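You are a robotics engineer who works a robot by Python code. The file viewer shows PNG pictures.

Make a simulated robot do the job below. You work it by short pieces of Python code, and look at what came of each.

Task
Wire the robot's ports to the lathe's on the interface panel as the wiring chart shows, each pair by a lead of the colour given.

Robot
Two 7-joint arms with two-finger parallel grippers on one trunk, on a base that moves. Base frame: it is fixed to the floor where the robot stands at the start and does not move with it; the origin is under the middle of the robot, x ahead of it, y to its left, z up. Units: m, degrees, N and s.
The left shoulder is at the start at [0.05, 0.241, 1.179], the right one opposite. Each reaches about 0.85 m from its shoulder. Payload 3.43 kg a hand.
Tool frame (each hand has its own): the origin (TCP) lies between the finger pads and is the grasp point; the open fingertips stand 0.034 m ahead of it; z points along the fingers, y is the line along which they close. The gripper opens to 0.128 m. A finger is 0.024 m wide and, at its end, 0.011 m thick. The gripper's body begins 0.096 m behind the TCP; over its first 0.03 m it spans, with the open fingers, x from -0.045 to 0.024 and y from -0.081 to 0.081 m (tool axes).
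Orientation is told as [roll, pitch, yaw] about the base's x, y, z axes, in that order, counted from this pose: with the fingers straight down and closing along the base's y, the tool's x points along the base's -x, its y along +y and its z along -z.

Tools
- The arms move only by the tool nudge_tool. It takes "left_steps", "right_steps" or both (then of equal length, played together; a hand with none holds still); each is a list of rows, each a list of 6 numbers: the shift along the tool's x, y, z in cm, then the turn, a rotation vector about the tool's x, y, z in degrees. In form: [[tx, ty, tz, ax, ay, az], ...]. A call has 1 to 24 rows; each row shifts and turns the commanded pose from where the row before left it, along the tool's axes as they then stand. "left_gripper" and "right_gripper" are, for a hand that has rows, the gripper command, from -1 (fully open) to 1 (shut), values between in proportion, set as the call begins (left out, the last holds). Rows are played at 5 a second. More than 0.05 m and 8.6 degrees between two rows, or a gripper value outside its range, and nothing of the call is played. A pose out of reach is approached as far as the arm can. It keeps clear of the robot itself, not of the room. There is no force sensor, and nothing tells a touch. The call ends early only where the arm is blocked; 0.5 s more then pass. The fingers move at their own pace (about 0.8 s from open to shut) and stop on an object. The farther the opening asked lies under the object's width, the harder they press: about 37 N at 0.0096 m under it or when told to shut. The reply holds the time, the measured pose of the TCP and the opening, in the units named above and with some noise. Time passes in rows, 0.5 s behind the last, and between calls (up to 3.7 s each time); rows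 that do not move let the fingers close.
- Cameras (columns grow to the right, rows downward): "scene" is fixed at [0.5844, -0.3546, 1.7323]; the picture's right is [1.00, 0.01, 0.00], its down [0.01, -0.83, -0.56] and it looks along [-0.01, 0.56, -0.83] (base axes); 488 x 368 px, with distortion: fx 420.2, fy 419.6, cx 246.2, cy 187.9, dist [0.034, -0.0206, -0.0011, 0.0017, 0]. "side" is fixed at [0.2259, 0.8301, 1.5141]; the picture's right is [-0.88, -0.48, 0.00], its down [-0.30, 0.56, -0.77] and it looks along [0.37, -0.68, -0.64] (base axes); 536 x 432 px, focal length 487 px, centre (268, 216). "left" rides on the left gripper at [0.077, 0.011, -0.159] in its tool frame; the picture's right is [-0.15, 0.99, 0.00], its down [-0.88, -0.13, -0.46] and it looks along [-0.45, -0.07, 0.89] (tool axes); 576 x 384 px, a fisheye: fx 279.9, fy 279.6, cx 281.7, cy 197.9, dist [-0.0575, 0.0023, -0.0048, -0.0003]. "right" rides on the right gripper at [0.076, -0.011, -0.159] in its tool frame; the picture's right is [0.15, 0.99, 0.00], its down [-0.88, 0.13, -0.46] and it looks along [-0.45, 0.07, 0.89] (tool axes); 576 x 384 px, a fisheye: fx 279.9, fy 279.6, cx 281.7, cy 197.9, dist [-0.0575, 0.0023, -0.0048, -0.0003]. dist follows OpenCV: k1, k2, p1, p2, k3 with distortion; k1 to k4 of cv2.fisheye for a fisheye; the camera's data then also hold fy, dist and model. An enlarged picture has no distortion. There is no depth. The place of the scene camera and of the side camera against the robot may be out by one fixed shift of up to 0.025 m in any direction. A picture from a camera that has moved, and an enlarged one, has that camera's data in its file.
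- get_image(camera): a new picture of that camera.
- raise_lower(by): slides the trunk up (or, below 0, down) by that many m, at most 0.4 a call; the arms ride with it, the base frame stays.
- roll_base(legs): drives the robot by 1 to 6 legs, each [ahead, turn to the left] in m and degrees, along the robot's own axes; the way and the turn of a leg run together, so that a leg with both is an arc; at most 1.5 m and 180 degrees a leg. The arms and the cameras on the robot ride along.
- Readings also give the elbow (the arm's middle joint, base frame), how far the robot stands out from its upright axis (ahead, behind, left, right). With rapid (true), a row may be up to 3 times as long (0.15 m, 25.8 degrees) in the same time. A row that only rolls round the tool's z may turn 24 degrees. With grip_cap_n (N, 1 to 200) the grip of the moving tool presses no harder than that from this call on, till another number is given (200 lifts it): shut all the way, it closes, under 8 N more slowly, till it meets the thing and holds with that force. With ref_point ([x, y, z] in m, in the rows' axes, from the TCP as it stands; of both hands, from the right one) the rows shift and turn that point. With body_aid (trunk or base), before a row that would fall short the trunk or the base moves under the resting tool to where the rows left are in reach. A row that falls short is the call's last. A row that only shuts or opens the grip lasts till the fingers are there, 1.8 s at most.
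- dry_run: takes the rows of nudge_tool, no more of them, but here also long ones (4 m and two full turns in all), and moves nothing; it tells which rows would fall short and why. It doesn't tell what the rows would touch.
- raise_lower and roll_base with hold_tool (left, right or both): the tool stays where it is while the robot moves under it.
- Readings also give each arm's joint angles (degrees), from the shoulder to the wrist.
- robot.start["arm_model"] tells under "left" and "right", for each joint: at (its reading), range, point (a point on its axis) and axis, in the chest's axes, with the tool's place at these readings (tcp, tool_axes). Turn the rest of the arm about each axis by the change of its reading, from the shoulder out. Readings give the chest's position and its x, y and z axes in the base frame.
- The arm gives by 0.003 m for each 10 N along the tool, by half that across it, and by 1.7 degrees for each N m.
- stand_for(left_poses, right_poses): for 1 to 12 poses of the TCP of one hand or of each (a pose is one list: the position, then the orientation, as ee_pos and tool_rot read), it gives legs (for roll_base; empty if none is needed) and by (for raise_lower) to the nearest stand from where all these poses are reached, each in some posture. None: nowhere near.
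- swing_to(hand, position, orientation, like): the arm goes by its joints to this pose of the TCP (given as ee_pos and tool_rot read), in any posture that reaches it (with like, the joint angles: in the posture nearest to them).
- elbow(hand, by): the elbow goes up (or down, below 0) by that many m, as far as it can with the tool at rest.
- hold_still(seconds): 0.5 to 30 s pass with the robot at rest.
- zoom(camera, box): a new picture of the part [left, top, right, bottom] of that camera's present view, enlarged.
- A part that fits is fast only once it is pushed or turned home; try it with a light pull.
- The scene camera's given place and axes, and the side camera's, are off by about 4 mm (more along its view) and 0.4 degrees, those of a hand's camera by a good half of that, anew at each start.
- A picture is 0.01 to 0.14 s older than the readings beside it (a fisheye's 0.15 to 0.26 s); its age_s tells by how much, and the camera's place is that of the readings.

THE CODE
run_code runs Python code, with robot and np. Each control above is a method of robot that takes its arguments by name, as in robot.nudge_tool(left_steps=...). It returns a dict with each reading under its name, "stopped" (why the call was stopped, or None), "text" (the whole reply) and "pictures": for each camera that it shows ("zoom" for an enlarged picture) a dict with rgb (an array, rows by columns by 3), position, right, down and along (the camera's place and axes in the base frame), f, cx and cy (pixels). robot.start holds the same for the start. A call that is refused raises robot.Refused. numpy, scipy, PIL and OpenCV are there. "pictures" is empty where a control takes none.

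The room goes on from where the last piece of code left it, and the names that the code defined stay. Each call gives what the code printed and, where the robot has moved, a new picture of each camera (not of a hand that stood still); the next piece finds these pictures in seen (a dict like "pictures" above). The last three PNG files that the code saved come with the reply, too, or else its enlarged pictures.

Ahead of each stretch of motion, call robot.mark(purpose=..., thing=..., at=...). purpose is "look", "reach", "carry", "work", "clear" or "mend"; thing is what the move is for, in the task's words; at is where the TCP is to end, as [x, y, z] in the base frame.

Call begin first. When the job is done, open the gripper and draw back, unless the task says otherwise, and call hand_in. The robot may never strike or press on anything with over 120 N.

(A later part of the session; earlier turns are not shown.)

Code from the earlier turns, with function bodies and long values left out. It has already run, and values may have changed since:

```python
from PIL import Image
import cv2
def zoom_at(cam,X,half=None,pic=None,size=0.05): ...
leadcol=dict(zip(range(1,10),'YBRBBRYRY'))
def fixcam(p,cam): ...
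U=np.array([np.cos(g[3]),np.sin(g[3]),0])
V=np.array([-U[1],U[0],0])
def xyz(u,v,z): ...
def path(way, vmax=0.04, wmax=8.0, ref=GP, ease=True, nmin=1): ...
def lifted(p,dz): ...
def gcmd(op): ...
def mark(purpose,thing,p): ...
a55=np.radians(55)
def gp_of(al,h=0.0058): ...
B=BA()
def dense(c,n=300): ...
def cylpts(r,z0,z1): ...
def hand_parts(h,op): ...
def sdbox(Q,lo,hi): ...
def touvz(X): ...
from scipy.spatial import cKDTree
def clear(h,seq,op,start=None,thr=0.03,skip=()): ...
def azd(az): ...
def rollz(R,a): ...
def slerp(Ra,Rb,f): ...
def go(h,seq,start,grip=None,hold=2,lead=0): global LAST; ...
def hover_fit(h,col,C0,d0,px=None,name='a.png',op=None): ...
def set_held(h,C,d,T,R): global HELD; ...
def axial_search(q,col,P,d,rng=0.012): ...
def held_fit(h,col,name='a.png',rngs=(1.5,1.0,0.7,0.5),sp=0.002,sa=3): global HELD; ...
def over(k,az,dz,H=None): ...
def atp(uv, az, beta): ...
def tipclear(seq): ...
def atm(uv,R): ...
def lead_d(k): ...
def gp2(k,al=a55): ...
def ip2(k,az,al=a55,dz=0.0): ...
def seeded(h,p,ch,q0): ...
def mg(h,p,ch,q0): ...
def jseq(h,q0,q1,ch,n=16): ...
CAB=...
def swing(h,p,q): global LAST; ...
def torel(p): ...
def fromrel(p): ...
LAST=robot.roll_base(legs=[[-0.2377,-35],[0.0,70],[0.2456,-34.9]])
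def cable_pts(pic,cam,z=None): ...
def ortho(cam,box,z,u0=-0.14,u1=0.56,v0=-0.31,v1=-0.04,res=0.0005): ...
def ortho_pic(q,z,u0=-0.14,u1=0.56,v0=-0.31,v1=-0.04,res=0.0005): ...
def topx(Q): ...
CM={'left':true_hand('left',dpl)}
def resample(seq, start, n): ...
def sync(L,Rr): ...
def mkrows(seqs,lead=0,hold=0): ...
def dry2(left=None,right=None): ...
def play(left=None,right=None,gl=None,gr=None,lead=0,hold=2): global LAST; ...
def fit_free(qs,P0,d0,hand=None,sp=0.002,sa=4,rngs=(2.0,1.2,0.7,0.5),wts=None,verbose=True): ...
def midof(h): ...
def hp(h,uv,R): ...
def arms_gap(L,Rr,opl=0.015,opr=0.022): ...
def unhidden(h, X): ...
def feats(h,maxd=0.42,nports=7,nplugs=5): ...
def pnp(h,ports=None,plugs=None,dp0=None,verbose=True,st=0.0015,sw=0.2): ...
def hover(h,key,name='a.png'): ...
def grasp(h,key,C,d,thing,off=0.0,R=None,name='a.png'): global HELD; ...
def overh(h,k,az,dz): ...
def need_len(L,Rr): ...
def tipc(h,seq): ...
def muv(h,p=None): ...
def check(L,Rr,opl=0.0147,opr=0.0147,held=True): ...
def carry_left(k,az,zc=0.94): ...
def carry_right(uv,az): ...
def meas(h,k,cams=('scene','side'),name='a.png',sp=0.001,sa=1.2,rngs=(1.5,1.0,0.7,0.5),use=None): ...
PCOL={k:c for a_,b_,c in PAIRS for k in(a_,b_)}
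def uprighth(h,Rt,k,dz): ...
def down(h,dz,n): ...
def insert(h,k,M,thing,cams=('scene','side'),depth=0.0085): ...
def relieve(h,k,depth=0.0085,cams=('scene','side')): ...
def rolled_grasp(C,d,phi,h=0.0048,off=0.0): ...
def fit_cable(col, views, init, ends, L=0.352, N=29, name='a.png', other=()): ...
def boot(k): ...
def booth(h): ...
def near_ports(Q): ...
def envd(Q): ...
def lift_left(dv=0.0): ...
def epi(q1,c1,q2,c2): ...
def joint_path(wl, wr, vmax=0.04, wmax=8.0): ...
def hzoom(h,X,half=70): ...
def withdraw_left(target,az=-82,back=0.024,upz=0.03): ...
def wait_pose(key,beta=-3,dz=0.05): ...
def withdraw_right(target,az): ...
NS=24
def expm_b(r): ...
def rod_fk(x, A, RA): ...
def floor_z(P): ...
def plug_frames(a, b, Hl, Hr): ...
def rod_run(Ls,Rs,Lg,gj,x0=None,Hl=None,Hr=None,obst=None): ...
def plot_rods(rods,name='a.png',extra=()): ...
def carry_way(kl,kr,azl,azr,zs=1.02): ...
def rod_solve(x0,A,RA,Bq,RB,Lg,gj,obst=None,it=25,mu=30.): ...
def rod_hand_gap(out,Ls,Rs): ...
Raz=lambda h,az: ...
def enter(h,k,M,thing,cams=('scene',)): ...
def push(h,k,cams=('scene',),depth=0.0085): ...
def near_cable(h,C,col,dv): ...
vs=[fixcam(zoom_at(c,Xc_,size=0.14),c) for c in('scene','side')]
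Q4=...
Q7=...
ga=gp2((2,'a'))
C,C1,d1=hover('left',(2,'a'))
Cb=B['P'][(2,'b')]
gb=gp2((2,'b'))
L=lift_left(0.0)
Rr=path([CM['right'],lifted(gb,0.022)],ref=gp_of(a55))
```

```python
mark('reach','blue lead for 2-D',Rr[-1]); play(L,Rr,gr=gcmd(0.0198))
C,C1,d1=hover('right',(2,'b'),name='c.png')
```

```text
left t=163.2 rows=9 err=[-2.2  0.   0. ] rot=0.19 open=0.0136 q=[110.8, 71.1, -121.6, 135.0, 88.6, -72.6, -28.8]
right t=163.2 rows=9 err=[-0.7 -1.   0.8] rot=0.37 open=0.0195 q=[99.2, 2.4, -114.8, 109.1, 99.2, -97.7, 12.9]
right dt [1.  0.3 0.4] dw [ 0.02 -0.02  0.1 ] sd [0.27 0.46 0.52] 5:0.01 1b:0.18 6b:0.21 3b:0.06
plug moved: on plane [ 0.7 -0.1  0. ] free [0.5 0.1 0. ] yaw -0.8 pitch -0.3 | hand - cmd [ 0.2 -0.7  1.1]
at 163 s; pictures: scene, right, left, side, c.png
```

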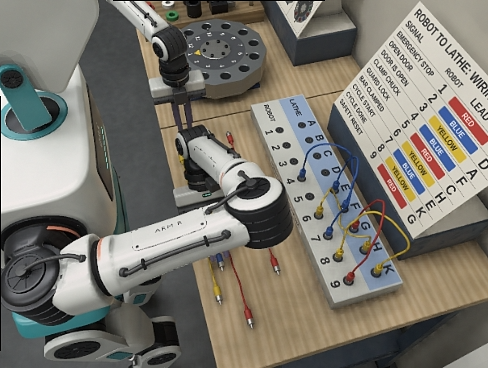

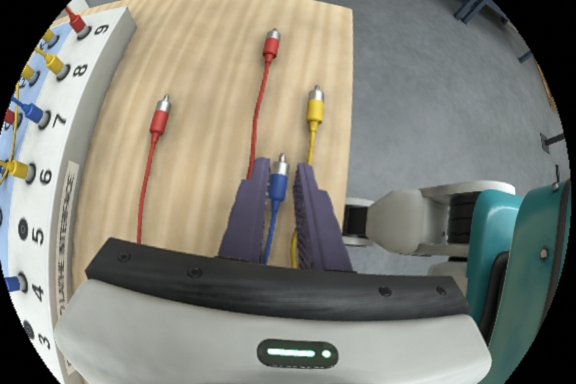

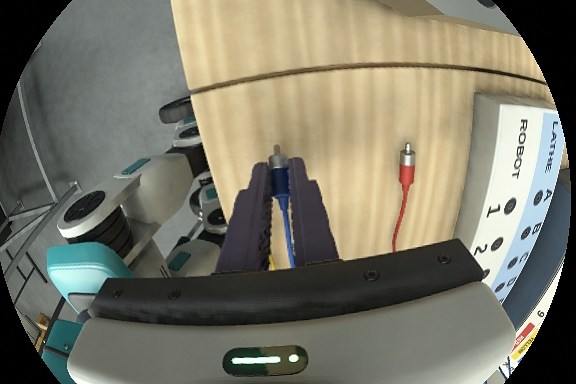

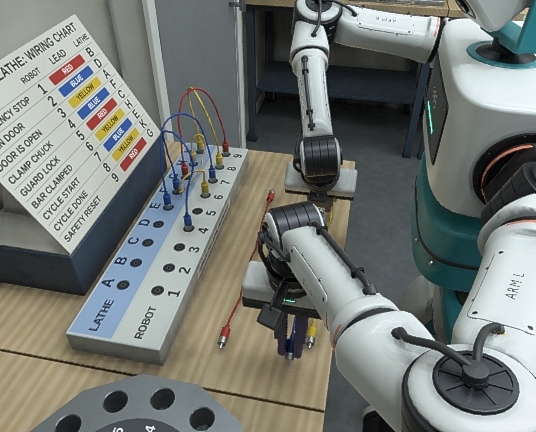

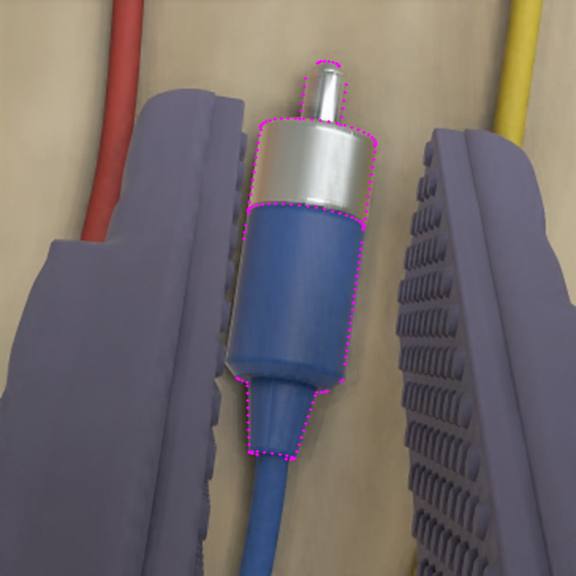

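```python
grasp('right',(2,'b'),C,d1,'blue lead for 2-D')
pl=muv('left'); pr=muv('right'); Rl0=CM['left'][1]; Rr0=CM['right'][1]; print(pl,pr)
eL=overh('left','D',-80,0.0150); Rle=eL[1]
wl=[CM['left'],hp('left',pl+[.02,0.003,.015],slerp(Rl0,Rle,.1)),hp('left',(-0.035,-0.16,0.975),slerp(Rl0,Rle,.45)),hp('left',(0.02,-0.05,1.022),slerp(Rl0,Rle,.85)),hp('left',(0.085,0.04,1.02),Rle),hp('left',(0.145,0.064,0.975),Rle),hp('left',(0.166,0.0643,0.94),Rle),eL]
wr=[CM['right'],hp('right',pr+[0,0,.022],slerp(Rr0,Raz('right',62),.08)),hp('right',(0.268,-0.205,0.955),slerp(Rr0,Raz('right',62),.45)),hp('right',(0.245,-0.145,1.003),slerp(Rr0,Raz('right',58),.85)),hp('right',(0.19,-0.108,1.0),Raz('right',52)),hp('right',(0.135,-0.09,0.975),Raz('right',44)),hp('right',(0.106,-0.084,0.952),Raz('right',40)),hp('right',(0.098,-0.083,0.945),Raz('right',39))]
L,Rr=joint_path(wl,wr); check(L,Rr)
x,out=rod_run([CM['left']]*3+L,[CM['right']]*3+Rr,0.1,0.7); out=out[3:]
print(rod_hand_gap(out,L,Rr)); plot_rods(out[::-2][::-1],'b.png')
for k in('4F','7E'): print(k,[int(1000*cKDTree(dense(CAB[k],200)).query(dense(P,100))[0].min()) for P in out])
```

```text
fing-table 2mm@1 (of 2)
right t=163.9 rows=2 err=[-0.4 -1.9  0.1] rot=0.66 open=0.0195 q=[96.4, 1.1, -117.2, 107.2, 96.8, -96.6, 13.7]
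t 164.7 opening 0.0135 None
n [84] med res 0.067
held: planned [10.7  0.  42.5] [0.819 0.    0.574] seen [10.6 -0.1 42.4] [ 0.816 -0.003  0.578] h 6.0 sA 24.0 alpha 54.7
[-0.0607 -0.2461  0.8796] [ 0.3045 -0.2488  0.8456]
rows 18 18 every row is in reach
 L fing-panel 20mm@17 (of 18) {'table': 28, 'panel': [198, 187, 172, 155, 140, 127, 118, 112, 109, 108, 107, 107, 106, 99, 75, 46, 19, 6]}
 R fing-table 6mm@0 (of 18) {'table': 18}
 gap [146, 193, 239, 269, 287, 288, 276, 264, 252, 236, 215, 192, 166, 139, 122, 103, 85, 77]
 cable needed [324, 317, 312, 306, 298, 291, 286, 282, 277, 270, 259, 243, 226, 205, 191, 189, 196, 199]
{'left': [52, 51, 49, 49, 49, 49, 50, 50, 50, 50, 49, 49, 48, 47, 47, 46, 45, 45], 'right': [51, 50, 48, 46, 46, 46, 47, 48, 49, 49, 49, 49, 48, 47, 46, 45, 46, 47]}
4F [243, 203, 180, 179, 181, 178, 173, 166, 160, 153, 144, 131, 114, 95, 78, 58, 53, 57]
7E [261, 255, 245, 236, 228, 222, 216, 207, 198, 189, 183, 179, 171, 137, 103, 73, 59, 56]
at 165 s; pictures: scene, right, side, a.png, b.png
```

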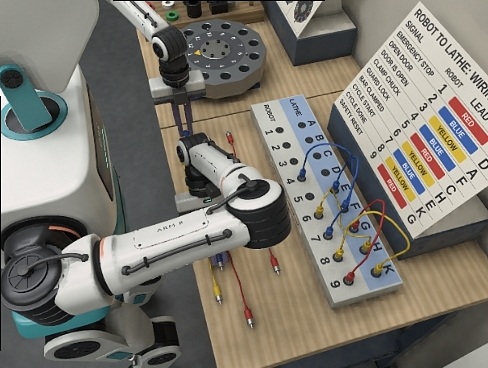

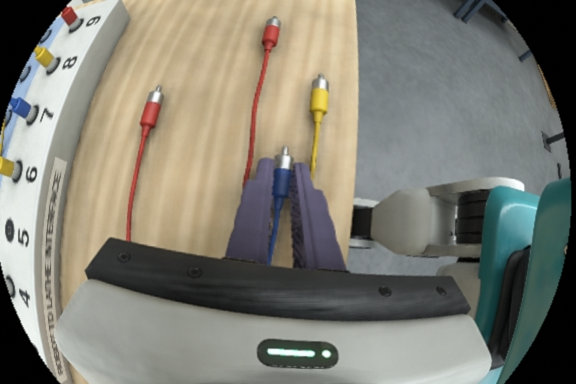

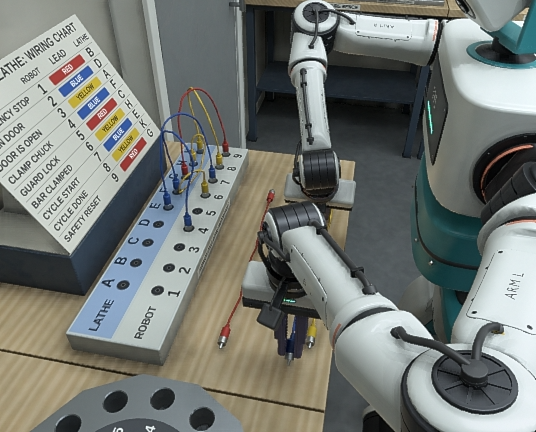

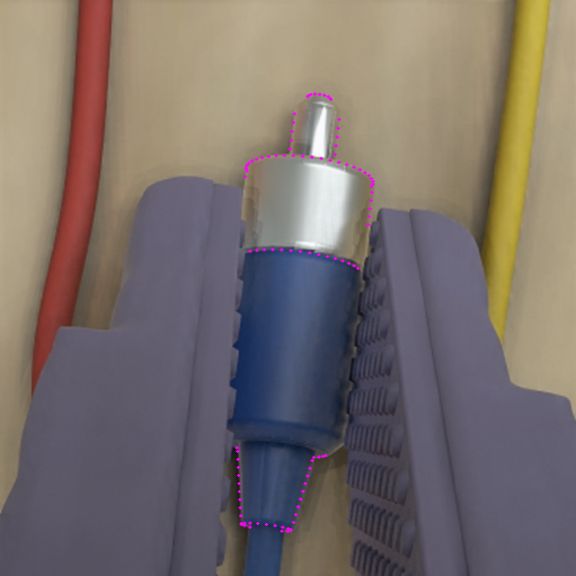

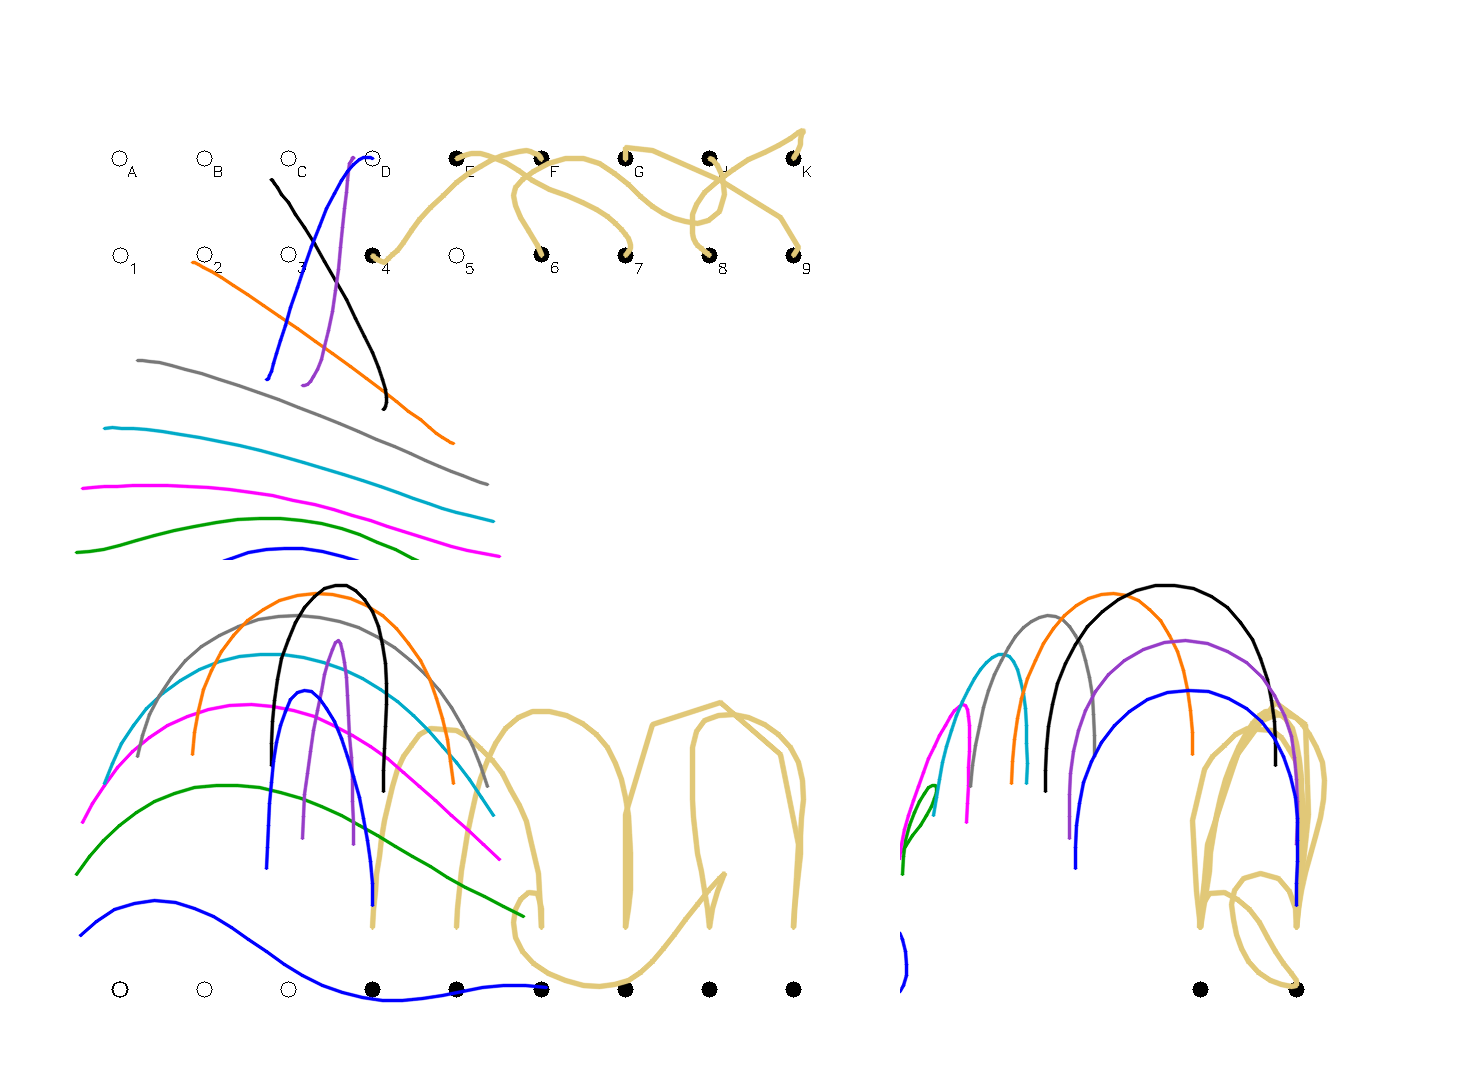

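```python
mark('carry','blue lead for 2-D',L[-1]); play(L,Rr,hold=3)
M=meas('left','D',cams=('scene',)); print({k:v for k,v in LAST.items() if 'elbow' in k})
```

```text
left t=169.0 rows=21 err=[ 1.2 -0.2 -1.1] rot=0.27 open=0.0136 q=[78.7, 28.6, -91.8, 59.3, 138.5, -50.3, -73.9]
right t=169.0 rows=21 err=[-1.1 -2.2 -1.8] rot=0.32 open=0.0135 q=[73.2, 23.8, -92.9, 121.8, 21.2, -65.3, 71.1]
left dt [ 0.5  1.5 -1.1] dw [ 0.06 -0.    0.02] sd [0.12 0.2  0.14] B:0.01 2:0.02 C:0.02 3:0.05 D:0.02
 rigid tip-port uvz mm [1.78 1.25 3.4 ] tilt(u,v) deg [ 0.1 -0.2] sleeve gap 12.85
 hand  tip-port uvz mm [1.63 0.97 3.42] tilt(u,v) deg [-0.1 -0.3] sleeve gap 12.87
 all   tip-port uvz mm [0.58 0.8  3.62] tilt(u,v) deg [-0.3 -0.4] sleeve gap 13.07 ['scene']
{'left_elbow': [0.3942, 0.5361, 1.1281], 'right_elbow': [0.6106, -0.1492, 1.097]}
at 169 s; pictures: scene, right, left, side, a.png
```

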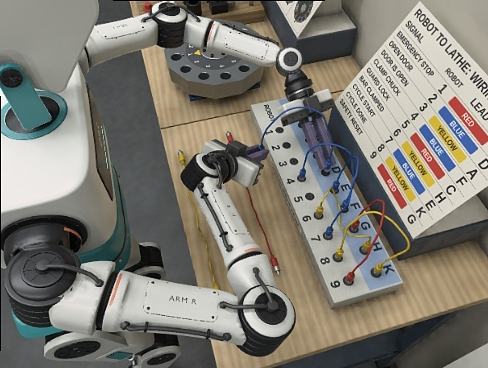

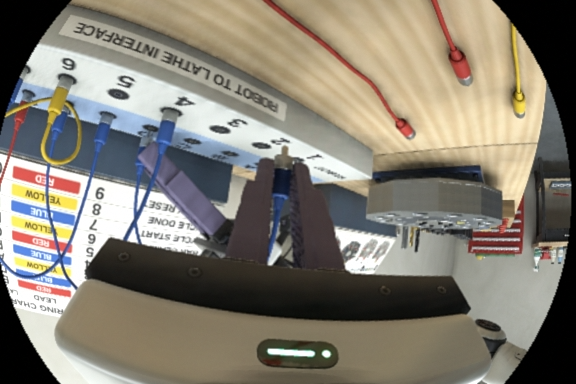

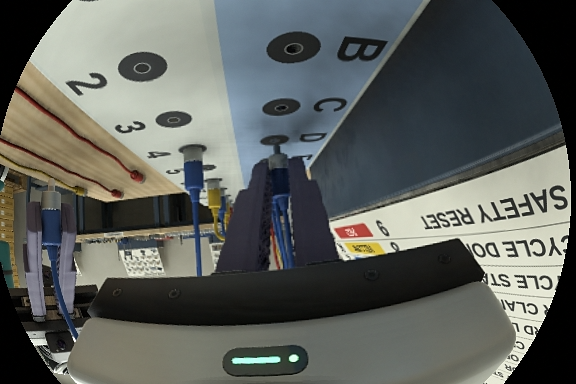

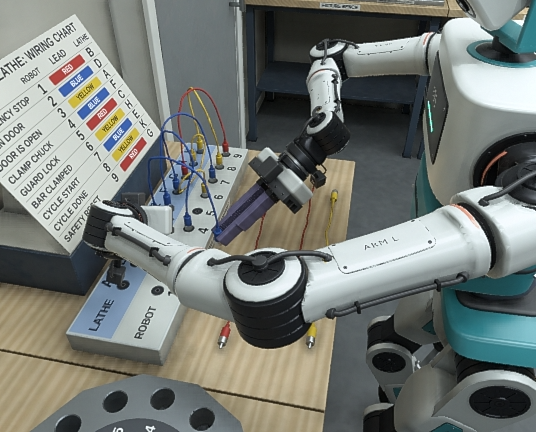

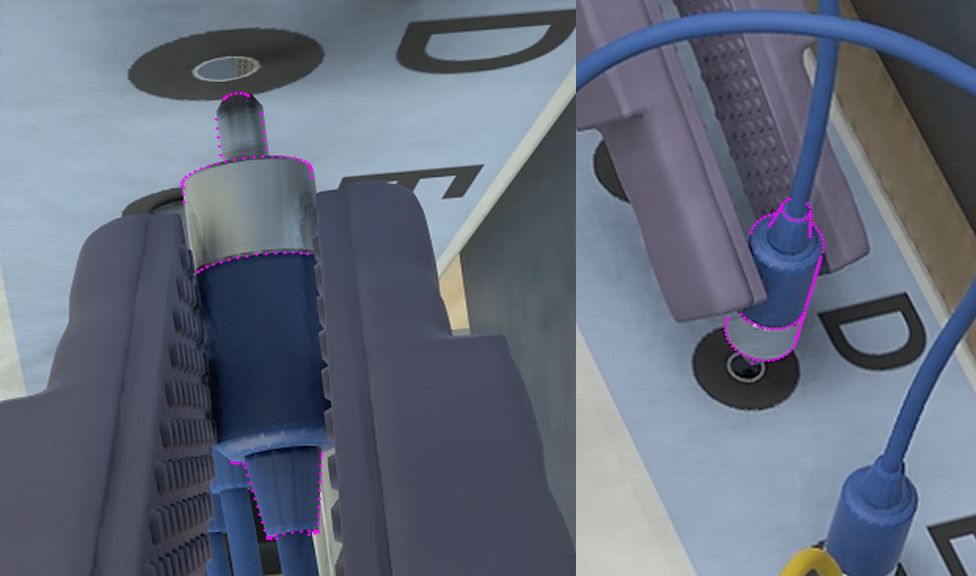

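```python
M,ok=insert('left','D',M,'blue plug into port D',cams=('scene',)); print(ok)
if ok: ok=relieve('left','D',cams=('scene',))
CAB['2D']=out[-1]+np.outer(np.linspace(1,0,NS+1),[0,0,-0.015])
wp=wait_pose((6,'a'),beta=0,dz=0.055); wp=(wp[0]-0.025*U,wp[1])
L=withdraw_left(wp,az=-80,upz=0.025,back=0.028)
print(clear('left',L,0.024,CM['left'])); del CAB['2D']
e4=overh('right','2',32,0.016); q4=muv('right',e4)
Rr=path([CM['right'],hp('right',(0.074,-0.035,0.947),slerp(CM['right'][1],e4[1],.6)),hp('right',q4+[0.001,-0.003,0.012],e4[1]),e4],ref=midof('right'),vmax=0.025)
Rr=[CM['right']]*(len(L)-len(Rr)+1)+Rr
check(L,Rr,0.024,0.0147,held='right')
```

```text
left t=170.2 rows=5 err=[-2.3 -1.   4.4] rot=0.39 open=0.0136 q=[77.2, 28.9, -90.8, 59.2, 138.6, -49.9, -75.7]
left dt [ 1.3  0.7 -0.9] dw [-0.02  0.03 -0.  ] sd [0.13 0.24 0.18] B:0.01 2:0.03 C:0.03 3:0.01
 rigid tip-port uvz mm [-0.9  -0.09 -2.32] tilt(u,v) deg [0.2 0.3] sleeve gap 7.13
 hand  tip-port uvz mm [-0.39  0.   -2.38] tilt(u,v) deg [0.5 0.3] sleeve gap 7.07
 all   tip-port uvz mm [ 0.   -0.43 -2.42] tilt(u,v) deg [ 1.2 -0.2] sleeve gap 7.03 ['scene']
left t=171.7 rows=7 err=[-1.2 -1.4  9.5] rot=0.89 open=0.0136 q=[75.9, 28.4, -90.0, 58.1, 138.7, -50.2, -76.9]
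left dt [ 0.1  1.1 -0.9] dw [-0.06  0.06  0.02] sd [0.12 0.25 0.18] B:0.01 2:0.04 C:0.06 3:0.00
 rigid tip-port uvz mm [-0.61 -0.13 -8.97] tilt(u,v) deg [0.7 0.3] sleeve gap 0.49
 hand  tip-port uvz mm [ 0.54  0.05 -9.02] tilt(u,v) deg [1.4 0.4] sleeve gap 0.43
 all   tip-port uvz mm [ 0.15  0.04 -8.89] tilt(u,v) deg [1.8 0.5] sleeve gap 0.56 ['scene']
True
left t=172.6 rows=4 err=[-1.9 -2.5 -0.3] rot=0.10 open=0.0136 q=[76.5, 28.6, -90.4, 58.8, 137.7, -50.0, -75.5]
left dt [ 1.2  2.3 -0.6] dw [0.03 0.01 0.  ] sd [0.16 0.37 0.22] B:0.02 C:0.02 3:0.03
 rigid tip-port uvz mm [-0.74 -0.18 -8.92] tilt(u,v) deg [-0.1  0.1] sleeve gap 0.53
 hand  tip-port uvz mm [ 0.45 -0.01 -9.08] tilt(u,v) deg [0.6 0.1] sleeve gap 0.37
 all   tip-port uvz mm [-0.   -0.   -8.95] tilt(u,v) deg [0.8 0.2] sleeve gap 0.50 ['scene']
holds
fing-panel 10mm@0, fing-plugs 5mm@0, fing-2D 12mm@0 (of 13)
rows 13 14 every row is in reach
 L fing-panel 10mm@0, fing-plugs 5mm@0 (of 13) 
 R fing-panel 21mm@13 (of 14) {'panel': [46, 46, 46, 46, 46, 46, 46, 46, 39, 32, 32, 26, 14, 7]}
 gap [82, 89, 93, 102, 105, 102, 95, 100, 107, 114, 110, 85, 77, 79]
at 173 s; pictures: scene, left, side, a.png, b.png
```

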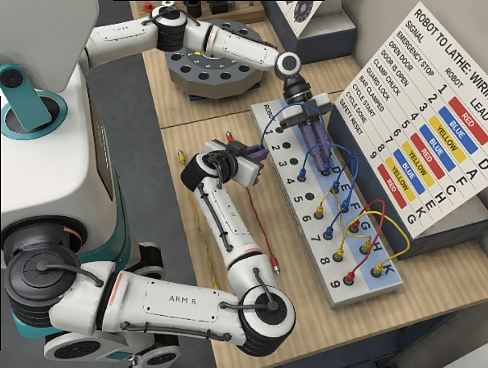

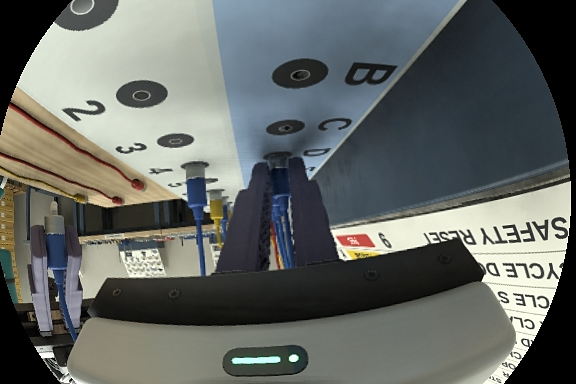

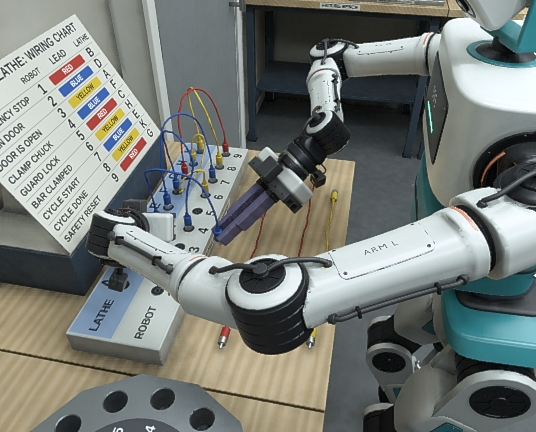

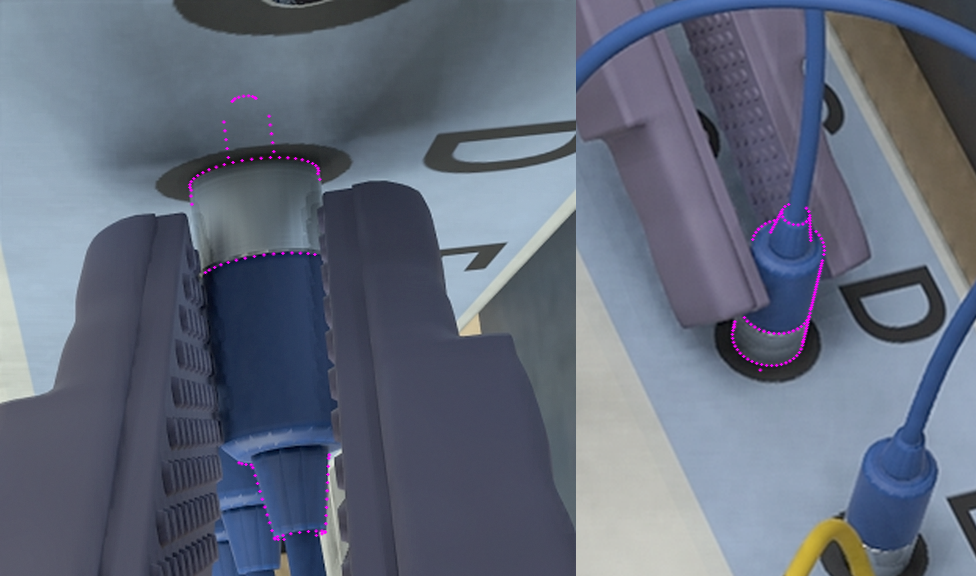

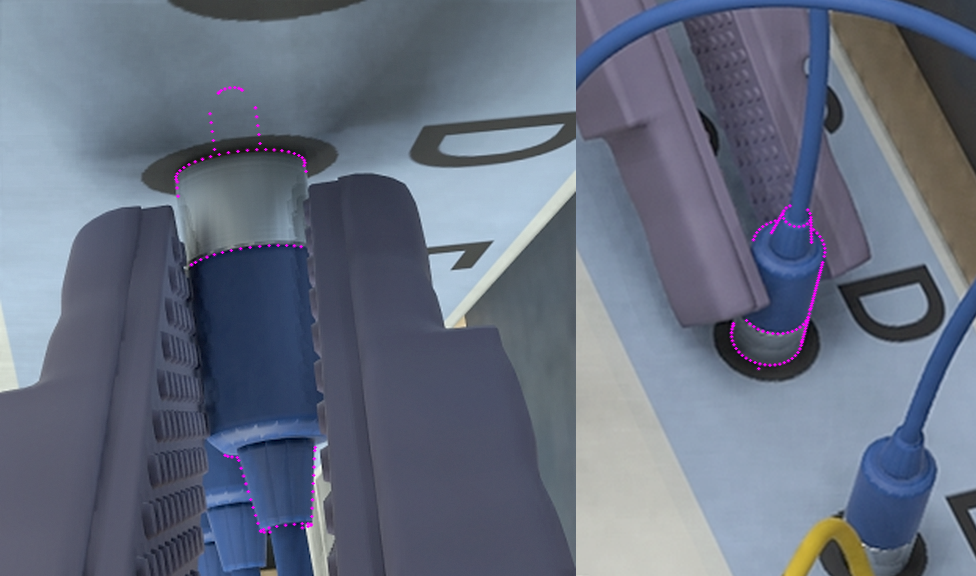

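```python
mark('carry','blue lead for 2-D',Rr[-1]); play(L,Rr,gl=gcmd(0.025),lead=1,hold=3); M=meas('right','2',cams=('scene','side'))
```

```text
left t=176.8 rows=18 err=[-1.6 -1.3  1.5] rot=0.17 open=0.0245 q=[106.3, 54.7, -112.7, 110.2, 95.9, -78.2, -37.4]
right t=176.8 rows=18 err=[-1.4 -1.6 -0.7] rot=0.20 open=0.0135 q=[72.5, 11.5, -91.7, 99.1, 21.5, -61.6, 71.1]
right dt [ 0.4  1.2 -0.8] dw [ 0.09 -0.01  0.06] sd [0.15 0.15 0.1 ] 5:0.05 3:0.03 2:0.02 C:0.07 1:0.03 6a:0.19
 rigid tip-port uvz mm [-0.98 -0.18  5.12] tilt(u,v) deg [0.  0.3] sleeve gap 14.57
 hand  tip-port uvz mm [-1.   -0.2   5.03] tilt(u,v) deg [0.1 0.2] sleeve gap 14.49
 all   tip-port uvz mm [-0.5  -0.84  5.3 ] tilt(u,v) deg [-0.1  0.7] sleeve gap 14.75 ['scene']
at 177 s; pictures: scene, right, left, side, a.png
```

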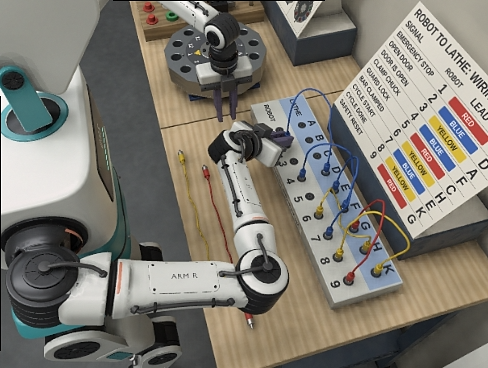

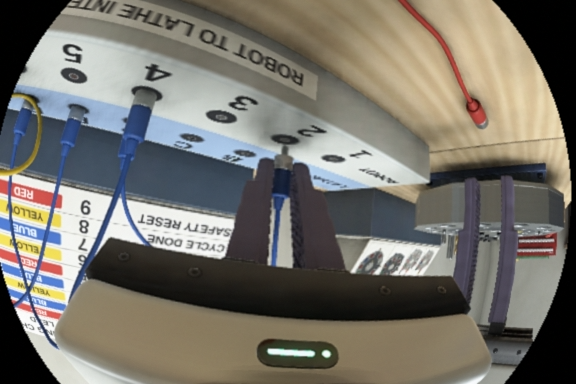

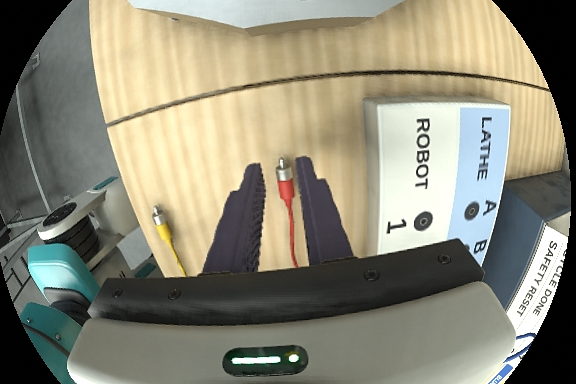

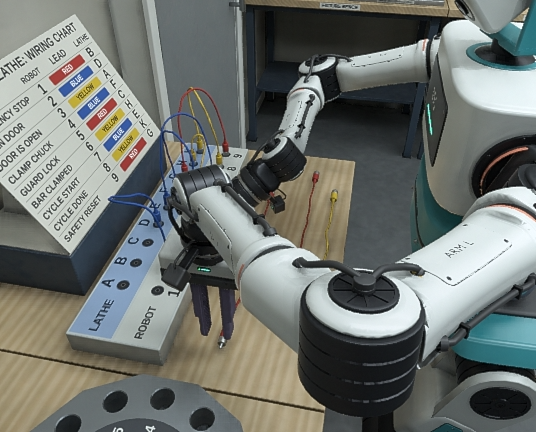

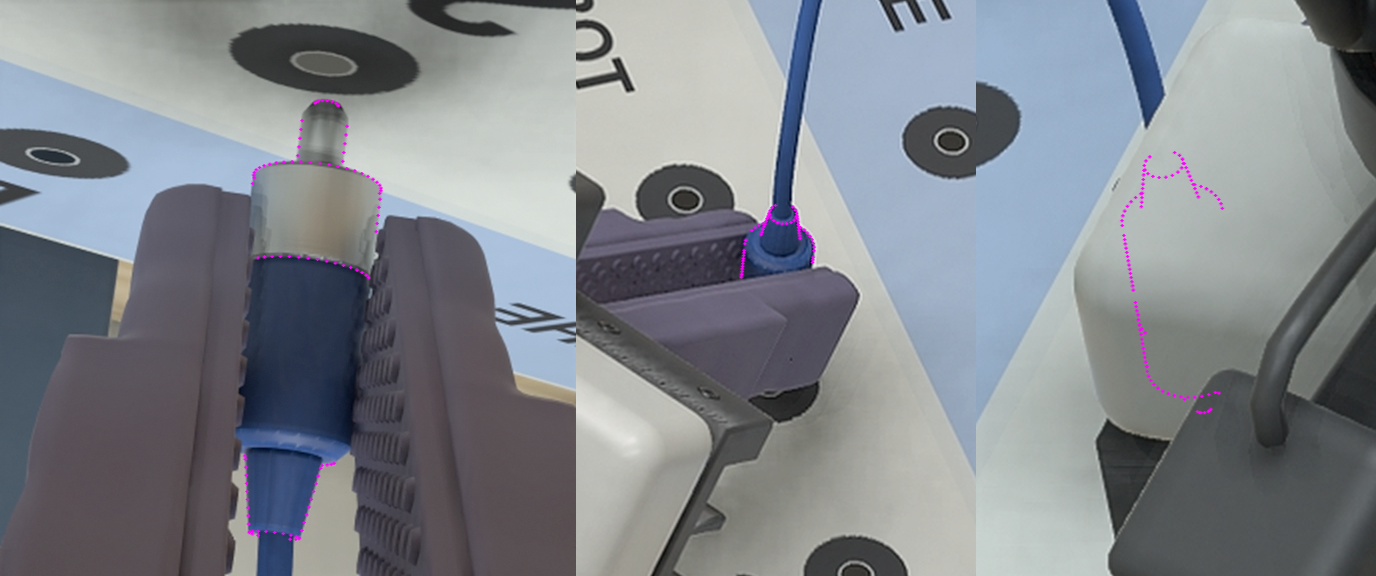

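```python
Xc_=xyz(0.10,0.06,0.98)
vs=[fixcam(zoom_at(c,Xc_,size=0.13),c) for c in('scene','side')]
b2=boot('2'); b2=(b2[0]+[0,0,0.014],b2[1])
Q2=fit_cable(PCOL['2'],vs,[(0.168,0.064,0.925),(0.16,0.072,0.97),(0.125,0.092,1.015),(0.08,0.09,1.04),(0.055,0.05,1.04),(0.053,0.01,0.99),(0.056,0,0.94)],[boot('D'),b2],L=0.35,name='b.png')
print(Q2[::2].round(3))
Image.fromarray(np.hstack([cv2.resize(q['rgb'],(int(q['rgb'].shape[1]*720/q['rgb'].shape[0]),720)) for q in vs])).save('c.png')
```

```text
[[ 0.168  0.064  0.925]
 [ 0.163  0.064  0.949]
 [ 0.15   0.069  0.97 ]
 [ 0.138  0.083  0.986]
 [ 0.122  0.097  0.998]
 [ 0.099  0.094  1.008]
 [ 0.077  0.09   1.019]
 [ 0.057  0.081  1.034]
 [ 0.042  0.065  1.045]
 [ 0.035  0.041  1.047]
 [ 0.043  0.023  1.033]
 [ 0.052  0.013  1.012]
 [ 0.055  0.004  0.989]
 [ 0.056 -0.     0.964]
 [ 0.056  0.     0.939]]
at 177 s; pictures: b.png, c.png
```

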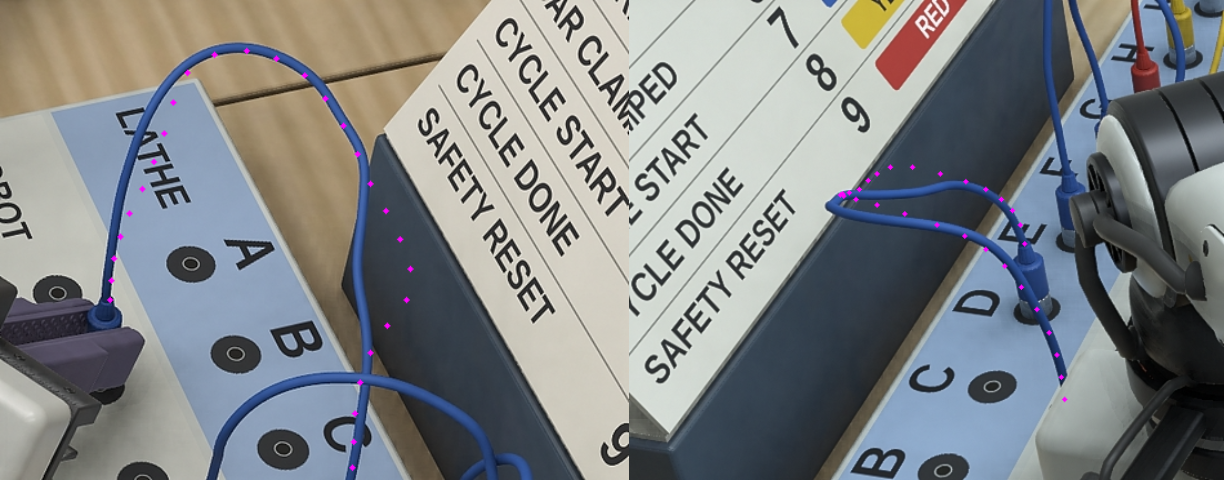

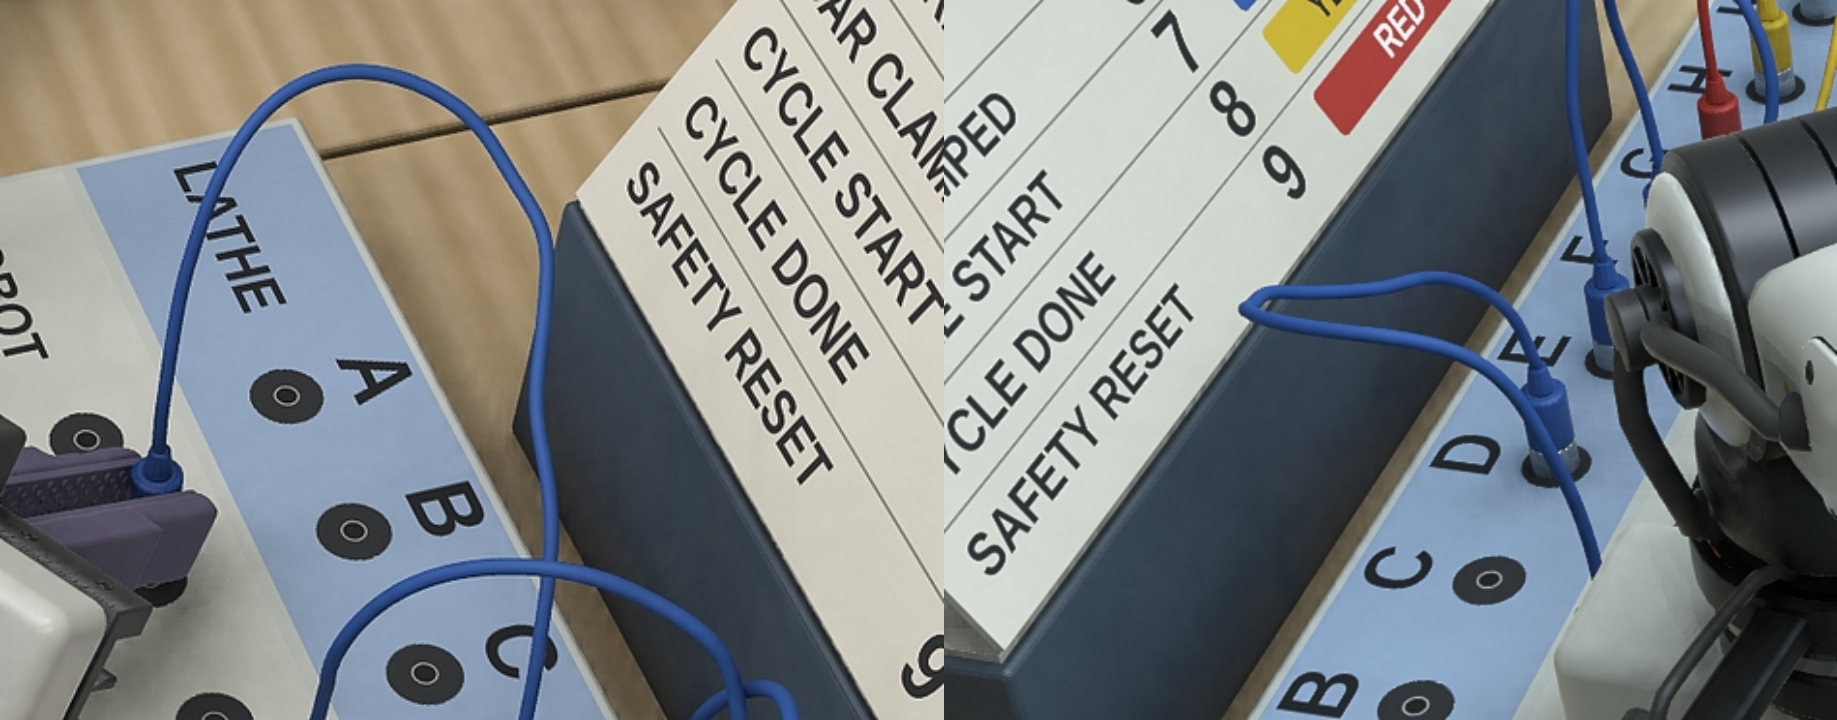

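```python
M,ok=insert('right','2',M,'blue plug into port 2',cams=('scene',)); print(ok)
if ok: ok=relieve('right','2',cams=('scene',))
ga=gp2((6,'a'))
Rr=withdraw_right(wait_pose((6,'b')),32); L=path([CM['left'],lifted(ga,0.022)],ref=gp_of(a55)); L=[CM['left']]*(len(Rr)-len(L)+1)+L
check(L,Rr,0.025,0.025,held=False)
```

```text
right t=177.9 rows=5 err=[ 0.7 -0.1  3.8] rot=0.23 open=0.0135 q=[71.8, 11.3, -91.9, 98.1, 21.2, -60.8, 70.7]
right dt [-0.9  0.1 -0.2] dw [0.09 0.01 0.04] sd [0.17 0.15 0.11] 5:0.02 3:0.02 C:0.04 1:0.04 6a:0.15
 rigid tip-port uvz mm [-0.17  0.25 -2.27] tilt(u,v) deg [0.  0.3] sleeve gap 7.18
 hand  tip-port uvz mm [-0.39  0.47 -2.36] tilt(u,v) deg [0.1 0.1] sleeve gap 7.09
 all   tip-port uvz mm [-0.15  0.17 -2.27] tilt(u,v) deg [0.  0.2] sleeve gap 7.19 ['scene']
right t=179.5 rows=7 err=[-0.4 -2.8  9.6] rot=0.84 open=0.0135 q=[71.1, 11.4, -92.9, 97.7, 19.2, -59.9, 72.1]
right dt [ 0.4  2.5 -1.2] dw [ 0.13 -0.03 -0.02] sd [0.16 0.14 0.11] 5:0.05 3:0.05 C:0.09 1:0.04 6a:0.24
 rigid tip-port uvz mm [-0.21  0.32 -9.15] tilt(u,v) deg [-0.3  0.9] sleeve gap 0.31
 hand  tip-port uvz mm [-0.67  0.98 -9.2 ] tilt(u,v) deg [-0.5  1.1] sleeve gap 0.26
 all   tip-port uvz mm [-0.59  0.9  -9.1 ] tilt(u,v) deg [-0.8  1.5] sleeve gap 0.35 ['scene']
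True
right t=180.4 rows=4 err=[ 0.6 -2.  -0.7] rot=0.22 open=0.0135 q=[71.7, 11.2, -92.6, 97.6, 21.1, -60.2, 71.2]
right dt [-0.9  2.2 -0.4] dw [ 0.12 -0.08  0.14] sd [0.16 0.14 0.11] 5:0.05 3:0.03 C:0.05 1:0.04 6a:0.27
 rigid tip-port uvz mm [-0.15  0.19 -9.11] tilt(u,v) deg [ 0.2 -0. ] sleeve gap 0.34
 hand  tip-port uvz mm [-0.62  0.83 -9.18] tilt(u,v) deg [0.  0.2] sleeve gap 0.27
 all   tip-port uvz mm [-0.54  0.77 -9.08] tilt(u,v) deg [-0.3  0.6] sleeve gap 0.37 ['scene']
holds
rows 14 13 every row is in reach
 L fing-table 24mm@13 (of 14) 
 R fing-panel 9mm@0, fing-plugs 5mm@0 (of 13) 
 gap [87, 92, 104, 128, 155, 182, 210, 239, 245, 231, 198, 164, 139, 126]
at 180 s; pictures: scene, right, side, a.png, b.png
```

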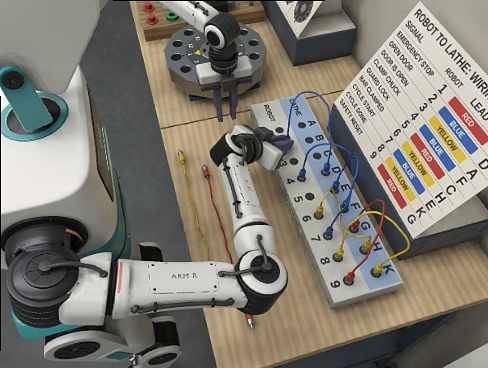

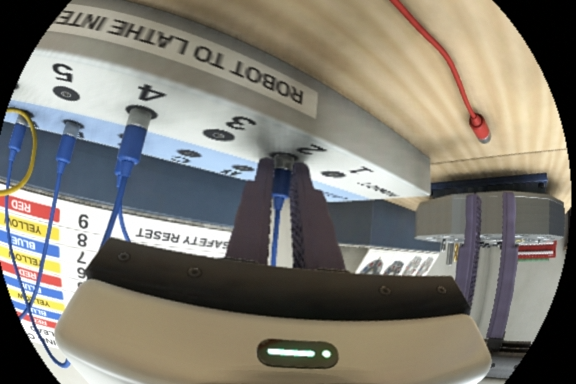

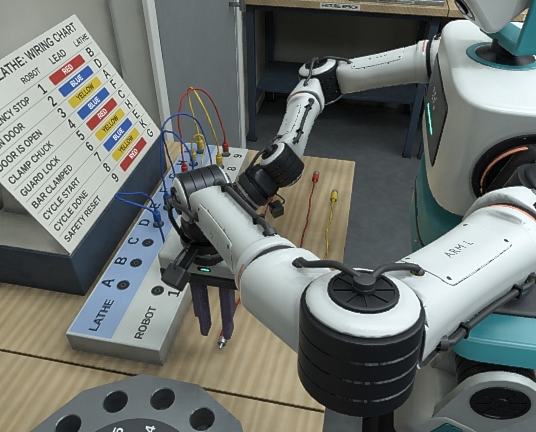

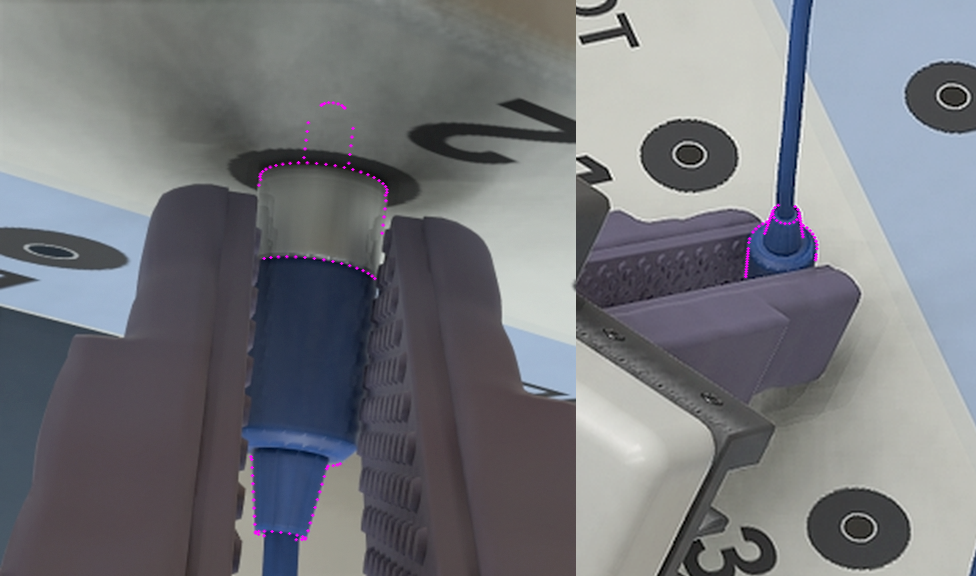

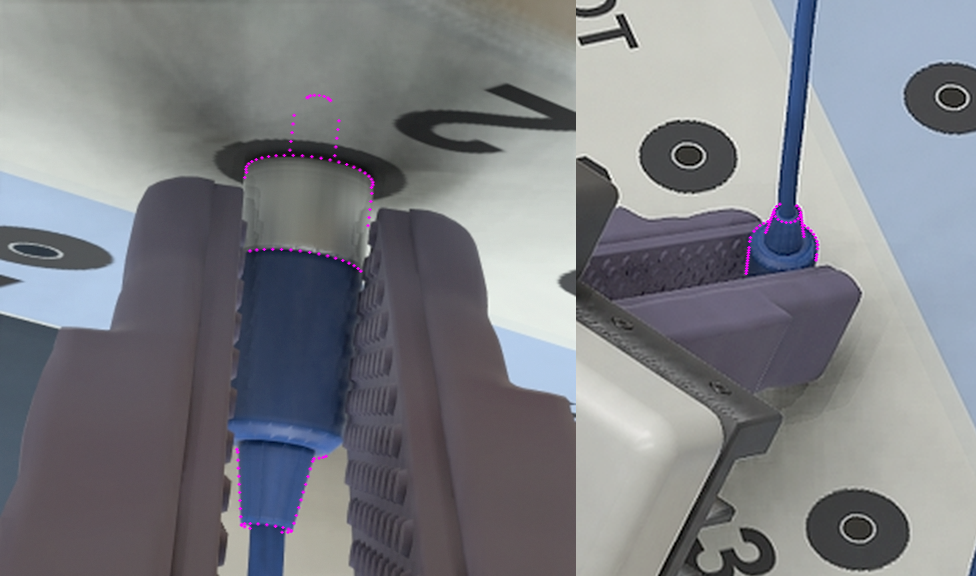

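```python
mark('clear','blue lead 2-D',Rr[-1]); play(L,Rr,gr=gcmd(0.025),lead=1)
C,C1,d1=hover('left',(6,'a'))
Xc_=xyz(0.10,0.05,0.98)
vs=[fixcam(zoom_at(c,Xc_,size=0.13),c) for c in('scene','side')]
print([q['rgb'].shape for q in vs])
Image.fromarray(np.hstack([cv2.resize(q['rgb'],(q['rgb'].shape[1]*3//2,q['rgb'].shape[0]*3//2)) for q in vs[:1]])).save('b.png')
Image.fromarray(np.hstack([cv2.resize(q['rgb'],(q['rgb'].shape[1]*3//2,q['rgb'].shape[0]*3//2)) for q in vs[1:]])).save('c.png')
```

```text
left t=184.4 rows=17 err=[-2.4 -0.7  1. ] rot=0.24 open=0.0245 q=[100.3, 20.2, -120.4, 99.8, 87.3, -96.3, -13.1]
right t=184.4 rows=17 err=[0.2 0.4 1. ] rot=0.17 open=0.0245 q=[94.4, 40.1, -99.9, 108.4, 89.9, -85.0, -22.0]
left dt [ 0.7  0.8 -0.4] dw [ 0.    0.03 -0.01] sd [0.24 0.23 0.29] 1:0.04 A:0.01 B:0.03 1a:0.03
plug moved: on plane [ 0.2 -0.1  0. ] free [ 0.2 -0.  -0.4] yaw -0.1 pitch -0.3 | hand - cmd [-1.7  0.2  0.7]
[(372, 488, 3), (432, 536, 3)]
at 184 s; pictures: scene, right, left, side, a.png, b.png, c.png
```

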